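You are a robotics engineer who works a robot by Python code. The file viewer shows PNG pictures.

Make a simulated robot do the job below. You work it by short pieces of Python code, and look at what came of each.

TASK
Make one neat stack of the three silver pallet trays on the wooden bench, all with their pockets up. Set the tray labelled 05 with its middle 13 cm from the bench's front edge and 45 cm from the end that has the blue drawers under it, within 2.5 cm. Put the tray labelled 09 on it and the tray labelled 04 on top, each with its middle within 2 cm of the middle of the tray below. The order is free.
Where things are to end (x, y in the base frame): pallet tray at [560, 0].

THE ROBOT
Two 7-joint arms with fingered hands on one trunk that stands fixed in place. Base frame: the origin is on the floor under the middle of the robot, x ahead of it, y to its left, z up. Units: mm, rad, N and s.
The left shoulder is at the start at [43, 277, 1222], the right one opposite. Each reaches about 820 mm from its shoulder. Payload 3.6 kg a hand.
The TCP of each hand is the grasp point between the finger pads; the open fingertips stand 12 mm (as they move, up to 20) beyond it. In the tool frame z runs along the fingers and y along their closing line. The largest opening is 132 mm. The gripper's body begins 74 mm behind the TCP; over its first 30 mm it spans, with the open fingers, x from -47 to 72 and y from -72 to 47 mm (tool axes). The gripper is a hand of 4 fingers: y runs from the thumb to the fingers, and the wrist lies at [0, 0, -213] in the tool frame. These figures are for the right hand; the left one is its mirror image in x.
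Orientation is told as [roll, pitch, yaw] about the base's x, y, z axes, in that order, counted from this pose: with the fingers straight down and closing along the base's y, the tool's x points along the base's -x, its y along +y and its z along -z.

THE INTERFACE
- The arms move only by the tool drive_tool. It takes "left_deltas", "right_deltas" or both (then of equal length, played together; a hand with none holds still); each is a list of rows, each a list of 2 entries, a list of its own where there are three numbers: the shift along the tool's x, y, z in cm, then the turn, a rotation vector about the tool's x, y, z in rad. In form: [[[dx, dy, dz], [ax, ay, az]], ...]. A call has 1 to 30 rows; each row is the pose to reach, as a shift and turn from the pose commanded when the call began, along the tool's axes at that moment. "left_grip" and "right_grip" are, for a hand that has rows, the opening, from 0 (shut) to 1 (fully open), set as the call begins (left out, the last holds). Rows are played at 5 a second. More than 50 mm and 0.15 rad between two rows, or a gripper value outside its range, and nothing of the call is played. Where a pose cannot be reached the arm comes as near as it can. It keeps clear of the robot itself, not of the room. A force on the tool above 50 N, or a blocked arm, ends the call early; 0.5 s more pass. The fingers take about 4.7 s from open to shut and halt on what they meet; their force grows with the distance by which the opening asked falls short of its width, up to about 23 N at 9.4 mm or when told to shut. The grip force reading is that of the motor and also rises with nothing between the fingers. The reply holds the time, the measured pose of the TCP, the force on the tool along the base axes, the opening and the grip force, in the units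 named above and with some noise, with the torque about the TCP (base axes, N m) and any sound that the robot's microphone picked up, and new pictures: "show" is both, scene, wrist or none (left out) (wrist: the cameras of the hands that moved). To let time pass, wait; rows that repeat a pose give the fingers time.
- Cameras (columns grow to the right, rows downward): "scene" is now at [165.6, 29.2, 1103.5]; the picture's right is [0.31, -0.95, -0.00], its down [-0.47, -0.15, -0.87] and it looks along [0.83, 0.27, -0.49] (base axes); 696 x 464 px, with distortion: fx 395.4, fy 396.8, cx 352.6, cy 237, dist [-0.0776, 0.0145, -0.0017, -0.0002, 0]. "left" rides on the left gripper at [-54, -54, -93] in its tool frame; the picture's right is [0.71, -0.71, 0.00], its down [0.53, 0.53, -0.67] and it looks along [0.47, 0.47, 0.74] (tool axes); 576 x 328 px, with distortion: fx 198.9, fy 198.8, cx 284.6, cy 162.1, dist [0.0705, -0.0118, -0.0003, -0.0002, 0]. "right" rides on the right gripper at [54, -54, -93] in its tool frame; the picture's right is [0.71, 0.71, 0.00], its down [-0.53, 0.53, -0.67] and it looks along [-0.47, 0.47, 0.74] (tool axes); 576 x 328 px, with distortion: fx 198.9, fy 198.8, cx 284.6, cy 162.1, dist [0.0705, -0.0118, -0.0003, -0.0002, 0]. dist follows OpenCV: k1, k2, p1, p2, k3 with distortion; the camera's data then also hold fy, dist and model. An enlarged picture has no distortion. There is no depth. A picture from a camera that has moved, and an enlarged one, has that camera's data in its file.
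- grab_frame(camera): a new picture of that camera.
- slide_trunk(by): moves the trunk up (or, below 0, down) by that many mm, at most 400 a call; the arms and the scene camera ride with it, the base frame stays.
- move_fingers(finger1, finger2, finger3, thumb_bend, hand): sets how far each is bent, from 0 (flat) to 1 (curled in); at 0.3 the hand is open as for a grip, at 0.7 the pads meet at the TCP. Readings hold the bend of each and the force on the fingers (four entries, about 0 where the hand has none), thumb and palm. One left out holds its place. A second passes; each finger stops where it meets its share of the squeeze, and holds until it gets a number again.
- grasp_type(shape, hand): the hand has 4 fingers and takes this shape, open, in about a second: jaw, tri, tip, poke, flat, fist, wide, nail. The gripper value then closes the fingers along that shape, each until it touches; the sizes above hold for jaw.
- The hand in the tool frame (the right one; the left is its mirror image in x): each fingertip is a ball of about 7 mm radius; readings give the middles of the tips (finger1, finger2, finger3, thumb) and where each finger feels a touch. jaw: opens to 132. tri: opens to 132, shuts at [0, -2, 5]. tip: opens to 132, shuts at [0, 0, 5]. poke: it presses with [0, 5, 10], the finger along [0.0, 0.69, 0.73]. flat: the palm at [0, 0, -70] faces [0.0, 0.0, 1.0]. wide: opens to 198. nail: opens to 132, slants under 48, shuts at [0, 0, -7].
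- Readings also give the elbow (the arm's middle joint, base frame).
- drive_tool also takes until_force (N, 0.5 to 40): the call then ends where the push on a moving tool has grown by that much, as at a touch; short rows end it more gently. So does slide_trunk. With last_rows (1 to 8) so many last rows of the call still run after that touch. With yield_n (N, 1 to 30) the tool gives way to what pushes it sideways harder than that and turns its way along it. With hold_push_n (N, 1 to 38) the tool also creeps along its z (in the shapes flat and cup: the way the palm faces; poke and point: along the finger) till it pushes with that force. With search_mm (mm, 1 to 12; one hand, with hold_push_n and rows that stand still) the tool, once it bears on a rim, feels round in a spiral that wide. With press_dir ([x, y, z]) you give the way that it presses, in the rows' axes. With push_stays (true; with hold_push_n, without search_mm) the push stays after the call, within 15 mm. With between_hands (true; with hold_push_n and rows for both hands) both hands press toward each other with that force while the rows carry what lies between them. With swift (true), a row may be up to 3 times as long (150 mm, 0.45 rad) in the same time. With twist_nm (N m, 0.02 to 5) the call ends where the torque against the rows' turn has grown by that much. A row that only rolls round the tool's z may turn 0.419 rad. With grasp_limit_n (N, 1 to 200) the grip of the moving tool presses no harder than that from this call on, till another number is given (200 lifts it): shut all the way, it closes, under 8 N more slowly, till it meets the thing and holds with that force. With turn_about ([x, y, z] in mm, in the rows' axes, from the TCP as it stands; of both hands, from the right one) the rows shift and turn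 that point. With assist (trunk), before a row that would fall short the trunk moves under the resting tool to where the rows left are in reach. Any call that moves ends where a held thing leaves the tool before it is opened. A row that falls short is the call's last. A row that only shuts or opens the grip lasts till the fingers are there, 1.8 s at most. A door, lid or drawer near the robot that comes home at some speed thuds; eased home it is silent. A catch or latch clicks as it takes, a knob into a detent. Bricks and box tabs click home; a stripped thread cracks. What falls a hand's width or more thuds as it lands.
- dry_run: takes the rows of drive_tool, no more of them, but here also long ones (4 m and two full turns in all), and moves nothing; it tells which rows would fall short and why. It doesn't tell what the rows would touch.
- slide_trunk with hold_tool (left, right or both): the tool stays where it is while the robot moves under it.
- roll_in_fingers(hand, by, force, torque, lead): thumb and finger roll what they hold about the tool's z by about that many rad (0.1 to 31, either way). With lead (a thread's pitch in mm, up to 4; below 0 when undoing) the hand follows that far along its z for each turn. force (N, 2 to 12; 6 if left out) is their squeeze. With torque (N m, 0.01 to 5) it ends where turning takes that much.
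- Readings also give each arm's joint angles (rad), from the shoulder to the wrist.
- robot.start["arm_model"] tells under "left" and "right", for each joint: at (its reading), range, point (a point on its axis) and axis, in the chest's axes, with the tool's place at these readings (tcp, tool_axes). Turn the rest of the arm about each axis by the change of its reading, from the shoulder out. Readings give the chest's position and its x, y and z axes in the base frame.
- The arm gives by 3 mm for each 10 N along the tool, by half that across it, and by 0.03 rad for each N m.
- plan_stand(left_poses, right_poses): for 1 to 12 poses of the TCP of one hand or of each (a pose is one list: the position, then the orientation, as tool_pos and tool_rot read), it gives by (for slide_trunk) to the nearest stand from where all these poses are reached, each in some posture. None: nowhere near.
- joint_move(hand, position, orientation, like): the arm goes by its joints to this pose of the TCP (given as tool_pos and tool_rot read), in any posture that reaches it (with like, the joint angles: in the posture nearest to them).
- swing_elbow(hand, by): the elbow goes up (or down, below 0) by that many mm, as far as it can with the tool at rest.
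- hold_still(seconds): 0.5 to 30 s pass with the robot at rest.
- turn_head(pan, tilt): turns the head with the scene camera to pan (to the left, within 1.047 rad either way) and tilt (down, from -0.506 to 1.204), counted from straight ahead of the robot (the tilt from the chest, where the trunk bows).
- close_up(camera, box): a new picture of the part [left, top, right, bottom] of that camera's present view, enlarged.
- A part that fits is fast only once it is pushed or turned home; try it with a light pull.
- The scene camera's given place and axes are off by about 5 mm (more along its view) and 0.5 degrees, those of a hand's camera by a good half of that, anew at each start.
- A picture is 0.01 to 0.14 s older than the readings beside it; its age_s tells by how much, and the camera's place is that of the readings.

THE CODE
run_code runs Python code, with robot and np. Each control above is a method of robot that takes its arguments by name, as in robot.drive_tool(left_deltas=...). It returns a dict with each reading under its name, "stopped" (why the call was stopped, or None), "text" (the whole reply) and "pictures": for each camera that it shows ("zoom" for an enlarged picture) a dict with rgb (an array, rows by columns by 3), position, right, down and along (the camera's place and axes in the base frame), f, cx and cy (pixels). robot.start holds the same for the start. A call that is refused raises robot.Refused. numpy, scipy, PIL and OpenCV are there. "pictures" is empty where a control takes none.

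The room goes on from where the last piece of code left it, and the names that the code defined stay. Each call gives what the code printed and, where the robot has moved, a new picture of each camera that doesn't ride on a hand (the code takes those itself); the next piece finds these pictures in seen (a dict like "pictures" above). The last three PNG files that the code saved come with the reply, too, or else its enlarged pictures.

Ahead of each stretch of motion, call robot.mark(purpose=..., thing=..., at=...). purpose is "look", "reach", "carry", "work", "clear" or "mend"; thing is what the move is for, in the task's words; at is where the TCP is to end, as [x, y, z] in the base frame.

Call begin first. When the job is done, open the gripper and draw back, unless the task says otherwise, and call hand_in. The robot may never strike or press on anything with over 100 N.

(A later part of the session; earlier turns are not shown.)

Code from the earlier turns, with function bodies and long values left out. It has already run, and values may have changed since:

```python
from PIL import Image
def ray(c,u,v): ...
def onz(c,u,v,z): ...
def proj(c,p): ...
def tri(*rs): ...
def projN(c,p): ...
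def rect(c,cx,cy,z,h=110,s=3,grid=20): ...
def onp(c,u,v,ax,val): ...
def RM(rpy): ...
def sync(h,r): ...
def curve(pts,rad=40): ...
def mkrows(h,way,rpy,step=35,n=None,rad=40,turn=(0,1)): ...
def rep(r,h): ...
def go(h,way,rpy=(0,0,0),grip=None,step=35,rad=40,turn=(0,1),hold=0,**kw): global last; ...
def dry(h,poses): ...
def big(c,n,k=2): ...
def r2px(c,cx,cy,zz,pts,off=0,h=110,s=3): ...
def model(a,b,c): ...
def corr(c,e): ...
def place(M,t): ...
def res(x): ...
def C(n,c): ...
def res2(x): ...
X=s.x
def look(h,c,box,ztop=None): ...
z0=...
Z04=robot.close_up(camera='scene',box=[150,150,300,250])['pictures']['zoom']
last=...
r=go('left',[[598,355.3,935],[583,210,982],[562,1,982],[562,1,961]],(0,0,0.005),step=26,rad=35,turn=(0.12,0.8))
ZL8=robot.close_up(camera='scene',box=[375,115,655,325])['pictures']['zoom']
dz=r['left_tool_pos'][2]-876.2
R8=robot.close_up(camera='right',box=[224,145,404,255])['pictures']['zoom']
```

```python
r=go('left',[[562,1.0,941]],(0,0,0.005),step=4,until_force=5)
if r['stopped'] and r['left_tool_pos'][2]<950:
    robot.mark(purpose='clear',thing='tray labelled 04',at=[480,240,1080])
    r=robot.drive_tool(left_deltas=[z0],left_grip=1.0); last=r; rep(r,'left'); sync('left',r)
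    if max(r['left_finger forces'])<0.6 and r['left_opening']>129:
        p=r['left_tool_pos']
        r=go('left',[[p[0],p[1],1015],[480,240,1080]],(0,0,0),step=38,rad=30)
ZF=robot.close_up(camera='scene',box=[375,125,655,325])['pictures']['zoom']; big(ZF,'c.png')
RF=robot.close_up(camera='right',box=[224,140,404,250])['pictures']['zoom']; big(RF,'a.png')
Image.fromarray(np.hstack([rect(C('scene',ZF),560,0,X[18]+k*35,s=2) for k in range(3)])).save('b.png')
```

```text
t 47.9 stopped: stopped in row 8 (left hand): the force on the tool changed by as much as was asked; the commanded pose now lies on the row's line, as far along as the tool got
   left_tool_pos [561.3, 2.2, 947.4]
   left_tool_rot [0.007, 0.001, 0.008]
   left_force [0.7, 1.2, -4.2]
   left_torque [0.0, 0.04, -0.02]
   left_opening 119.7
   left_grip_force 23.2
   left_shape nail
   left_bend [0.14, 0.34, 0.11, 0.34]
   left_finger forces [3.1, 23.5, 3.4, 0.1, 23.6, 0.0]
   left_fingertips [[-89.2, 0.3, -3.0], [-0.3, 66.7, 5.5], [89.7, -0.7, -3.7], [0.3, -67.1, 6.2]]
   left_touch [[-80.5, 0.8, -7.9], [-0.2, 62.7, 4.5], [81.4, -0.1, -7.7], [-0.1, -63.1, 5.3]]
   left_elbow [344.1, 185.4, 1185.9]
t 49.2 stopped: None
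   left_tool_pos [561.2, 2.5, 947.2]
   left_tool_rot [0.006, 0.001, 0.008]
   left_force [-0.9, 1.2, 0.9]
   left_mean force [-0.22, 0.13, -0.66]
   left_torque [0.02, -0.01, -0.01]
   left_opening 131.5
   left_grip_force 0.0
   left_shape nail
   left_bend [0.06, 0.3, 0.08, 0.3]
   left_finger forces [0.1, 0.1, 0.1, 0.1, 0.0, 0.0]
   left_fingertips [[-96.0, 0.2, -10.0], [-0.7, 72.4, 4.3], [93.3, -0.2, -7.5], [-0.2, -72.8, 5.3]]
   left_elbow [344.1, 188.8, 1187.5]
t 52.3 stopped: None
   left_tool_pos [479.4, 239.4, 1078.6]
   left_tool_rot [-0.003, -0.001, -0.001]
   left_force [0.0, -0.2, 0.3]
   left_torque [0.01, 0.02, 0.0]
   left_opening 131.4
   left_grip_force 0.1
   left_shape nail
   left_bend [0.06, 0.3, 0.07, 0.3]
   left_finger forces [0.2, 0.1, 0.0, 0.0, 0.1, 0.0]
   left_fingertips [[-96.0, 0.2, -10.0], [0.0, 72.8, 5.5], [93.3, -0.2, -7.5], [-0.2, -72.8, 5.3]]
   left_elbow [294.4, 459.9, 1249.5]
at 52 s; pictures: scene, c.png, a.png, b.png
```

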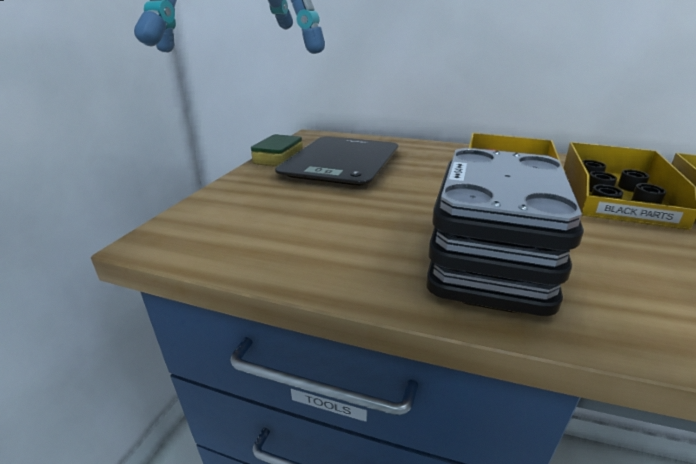

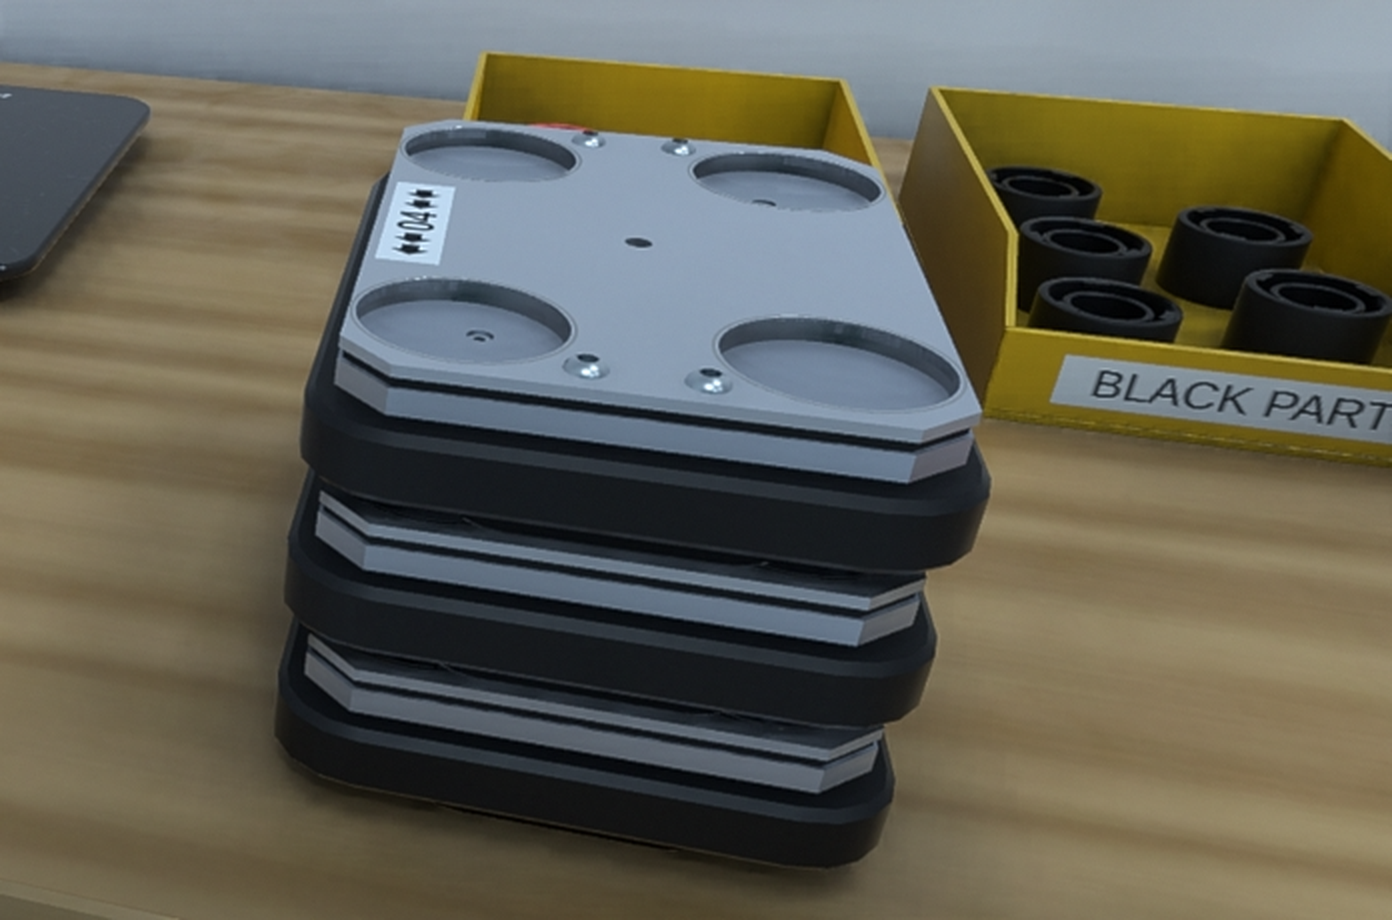

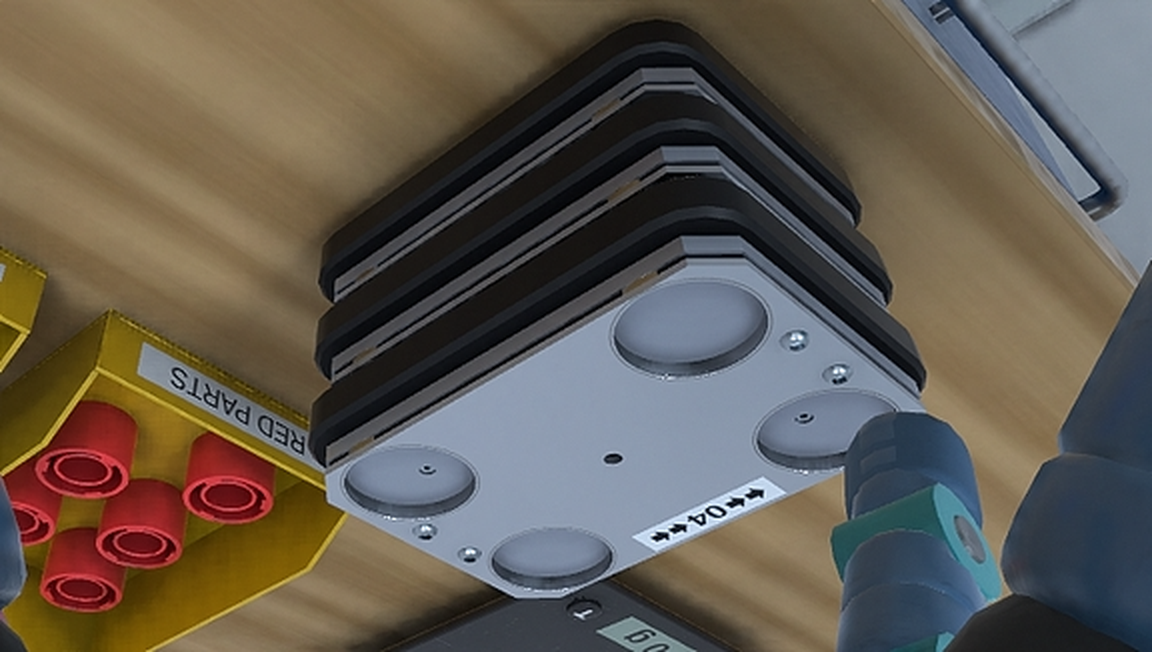

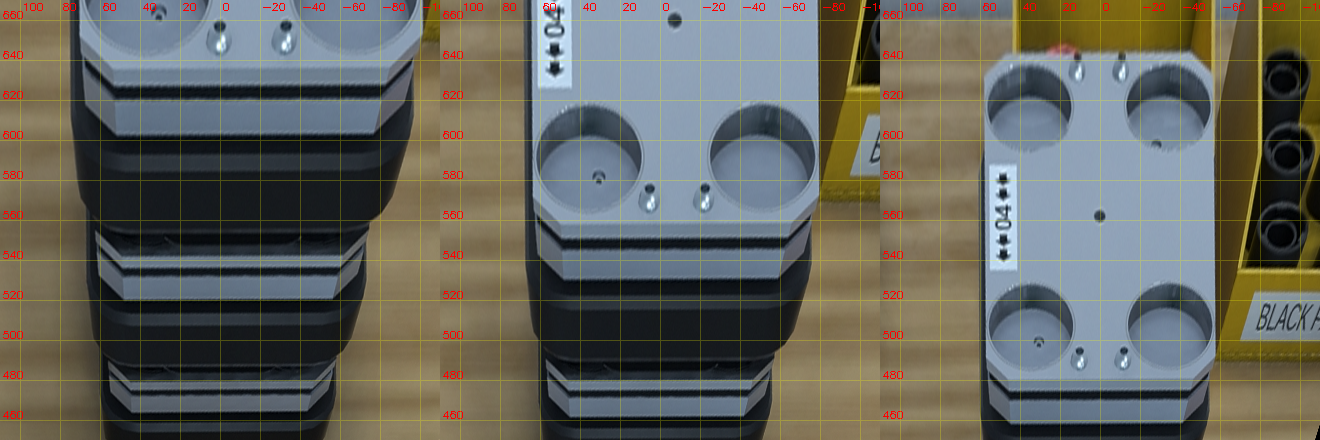

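Request:
hand_in()

```text
Handed in.
```

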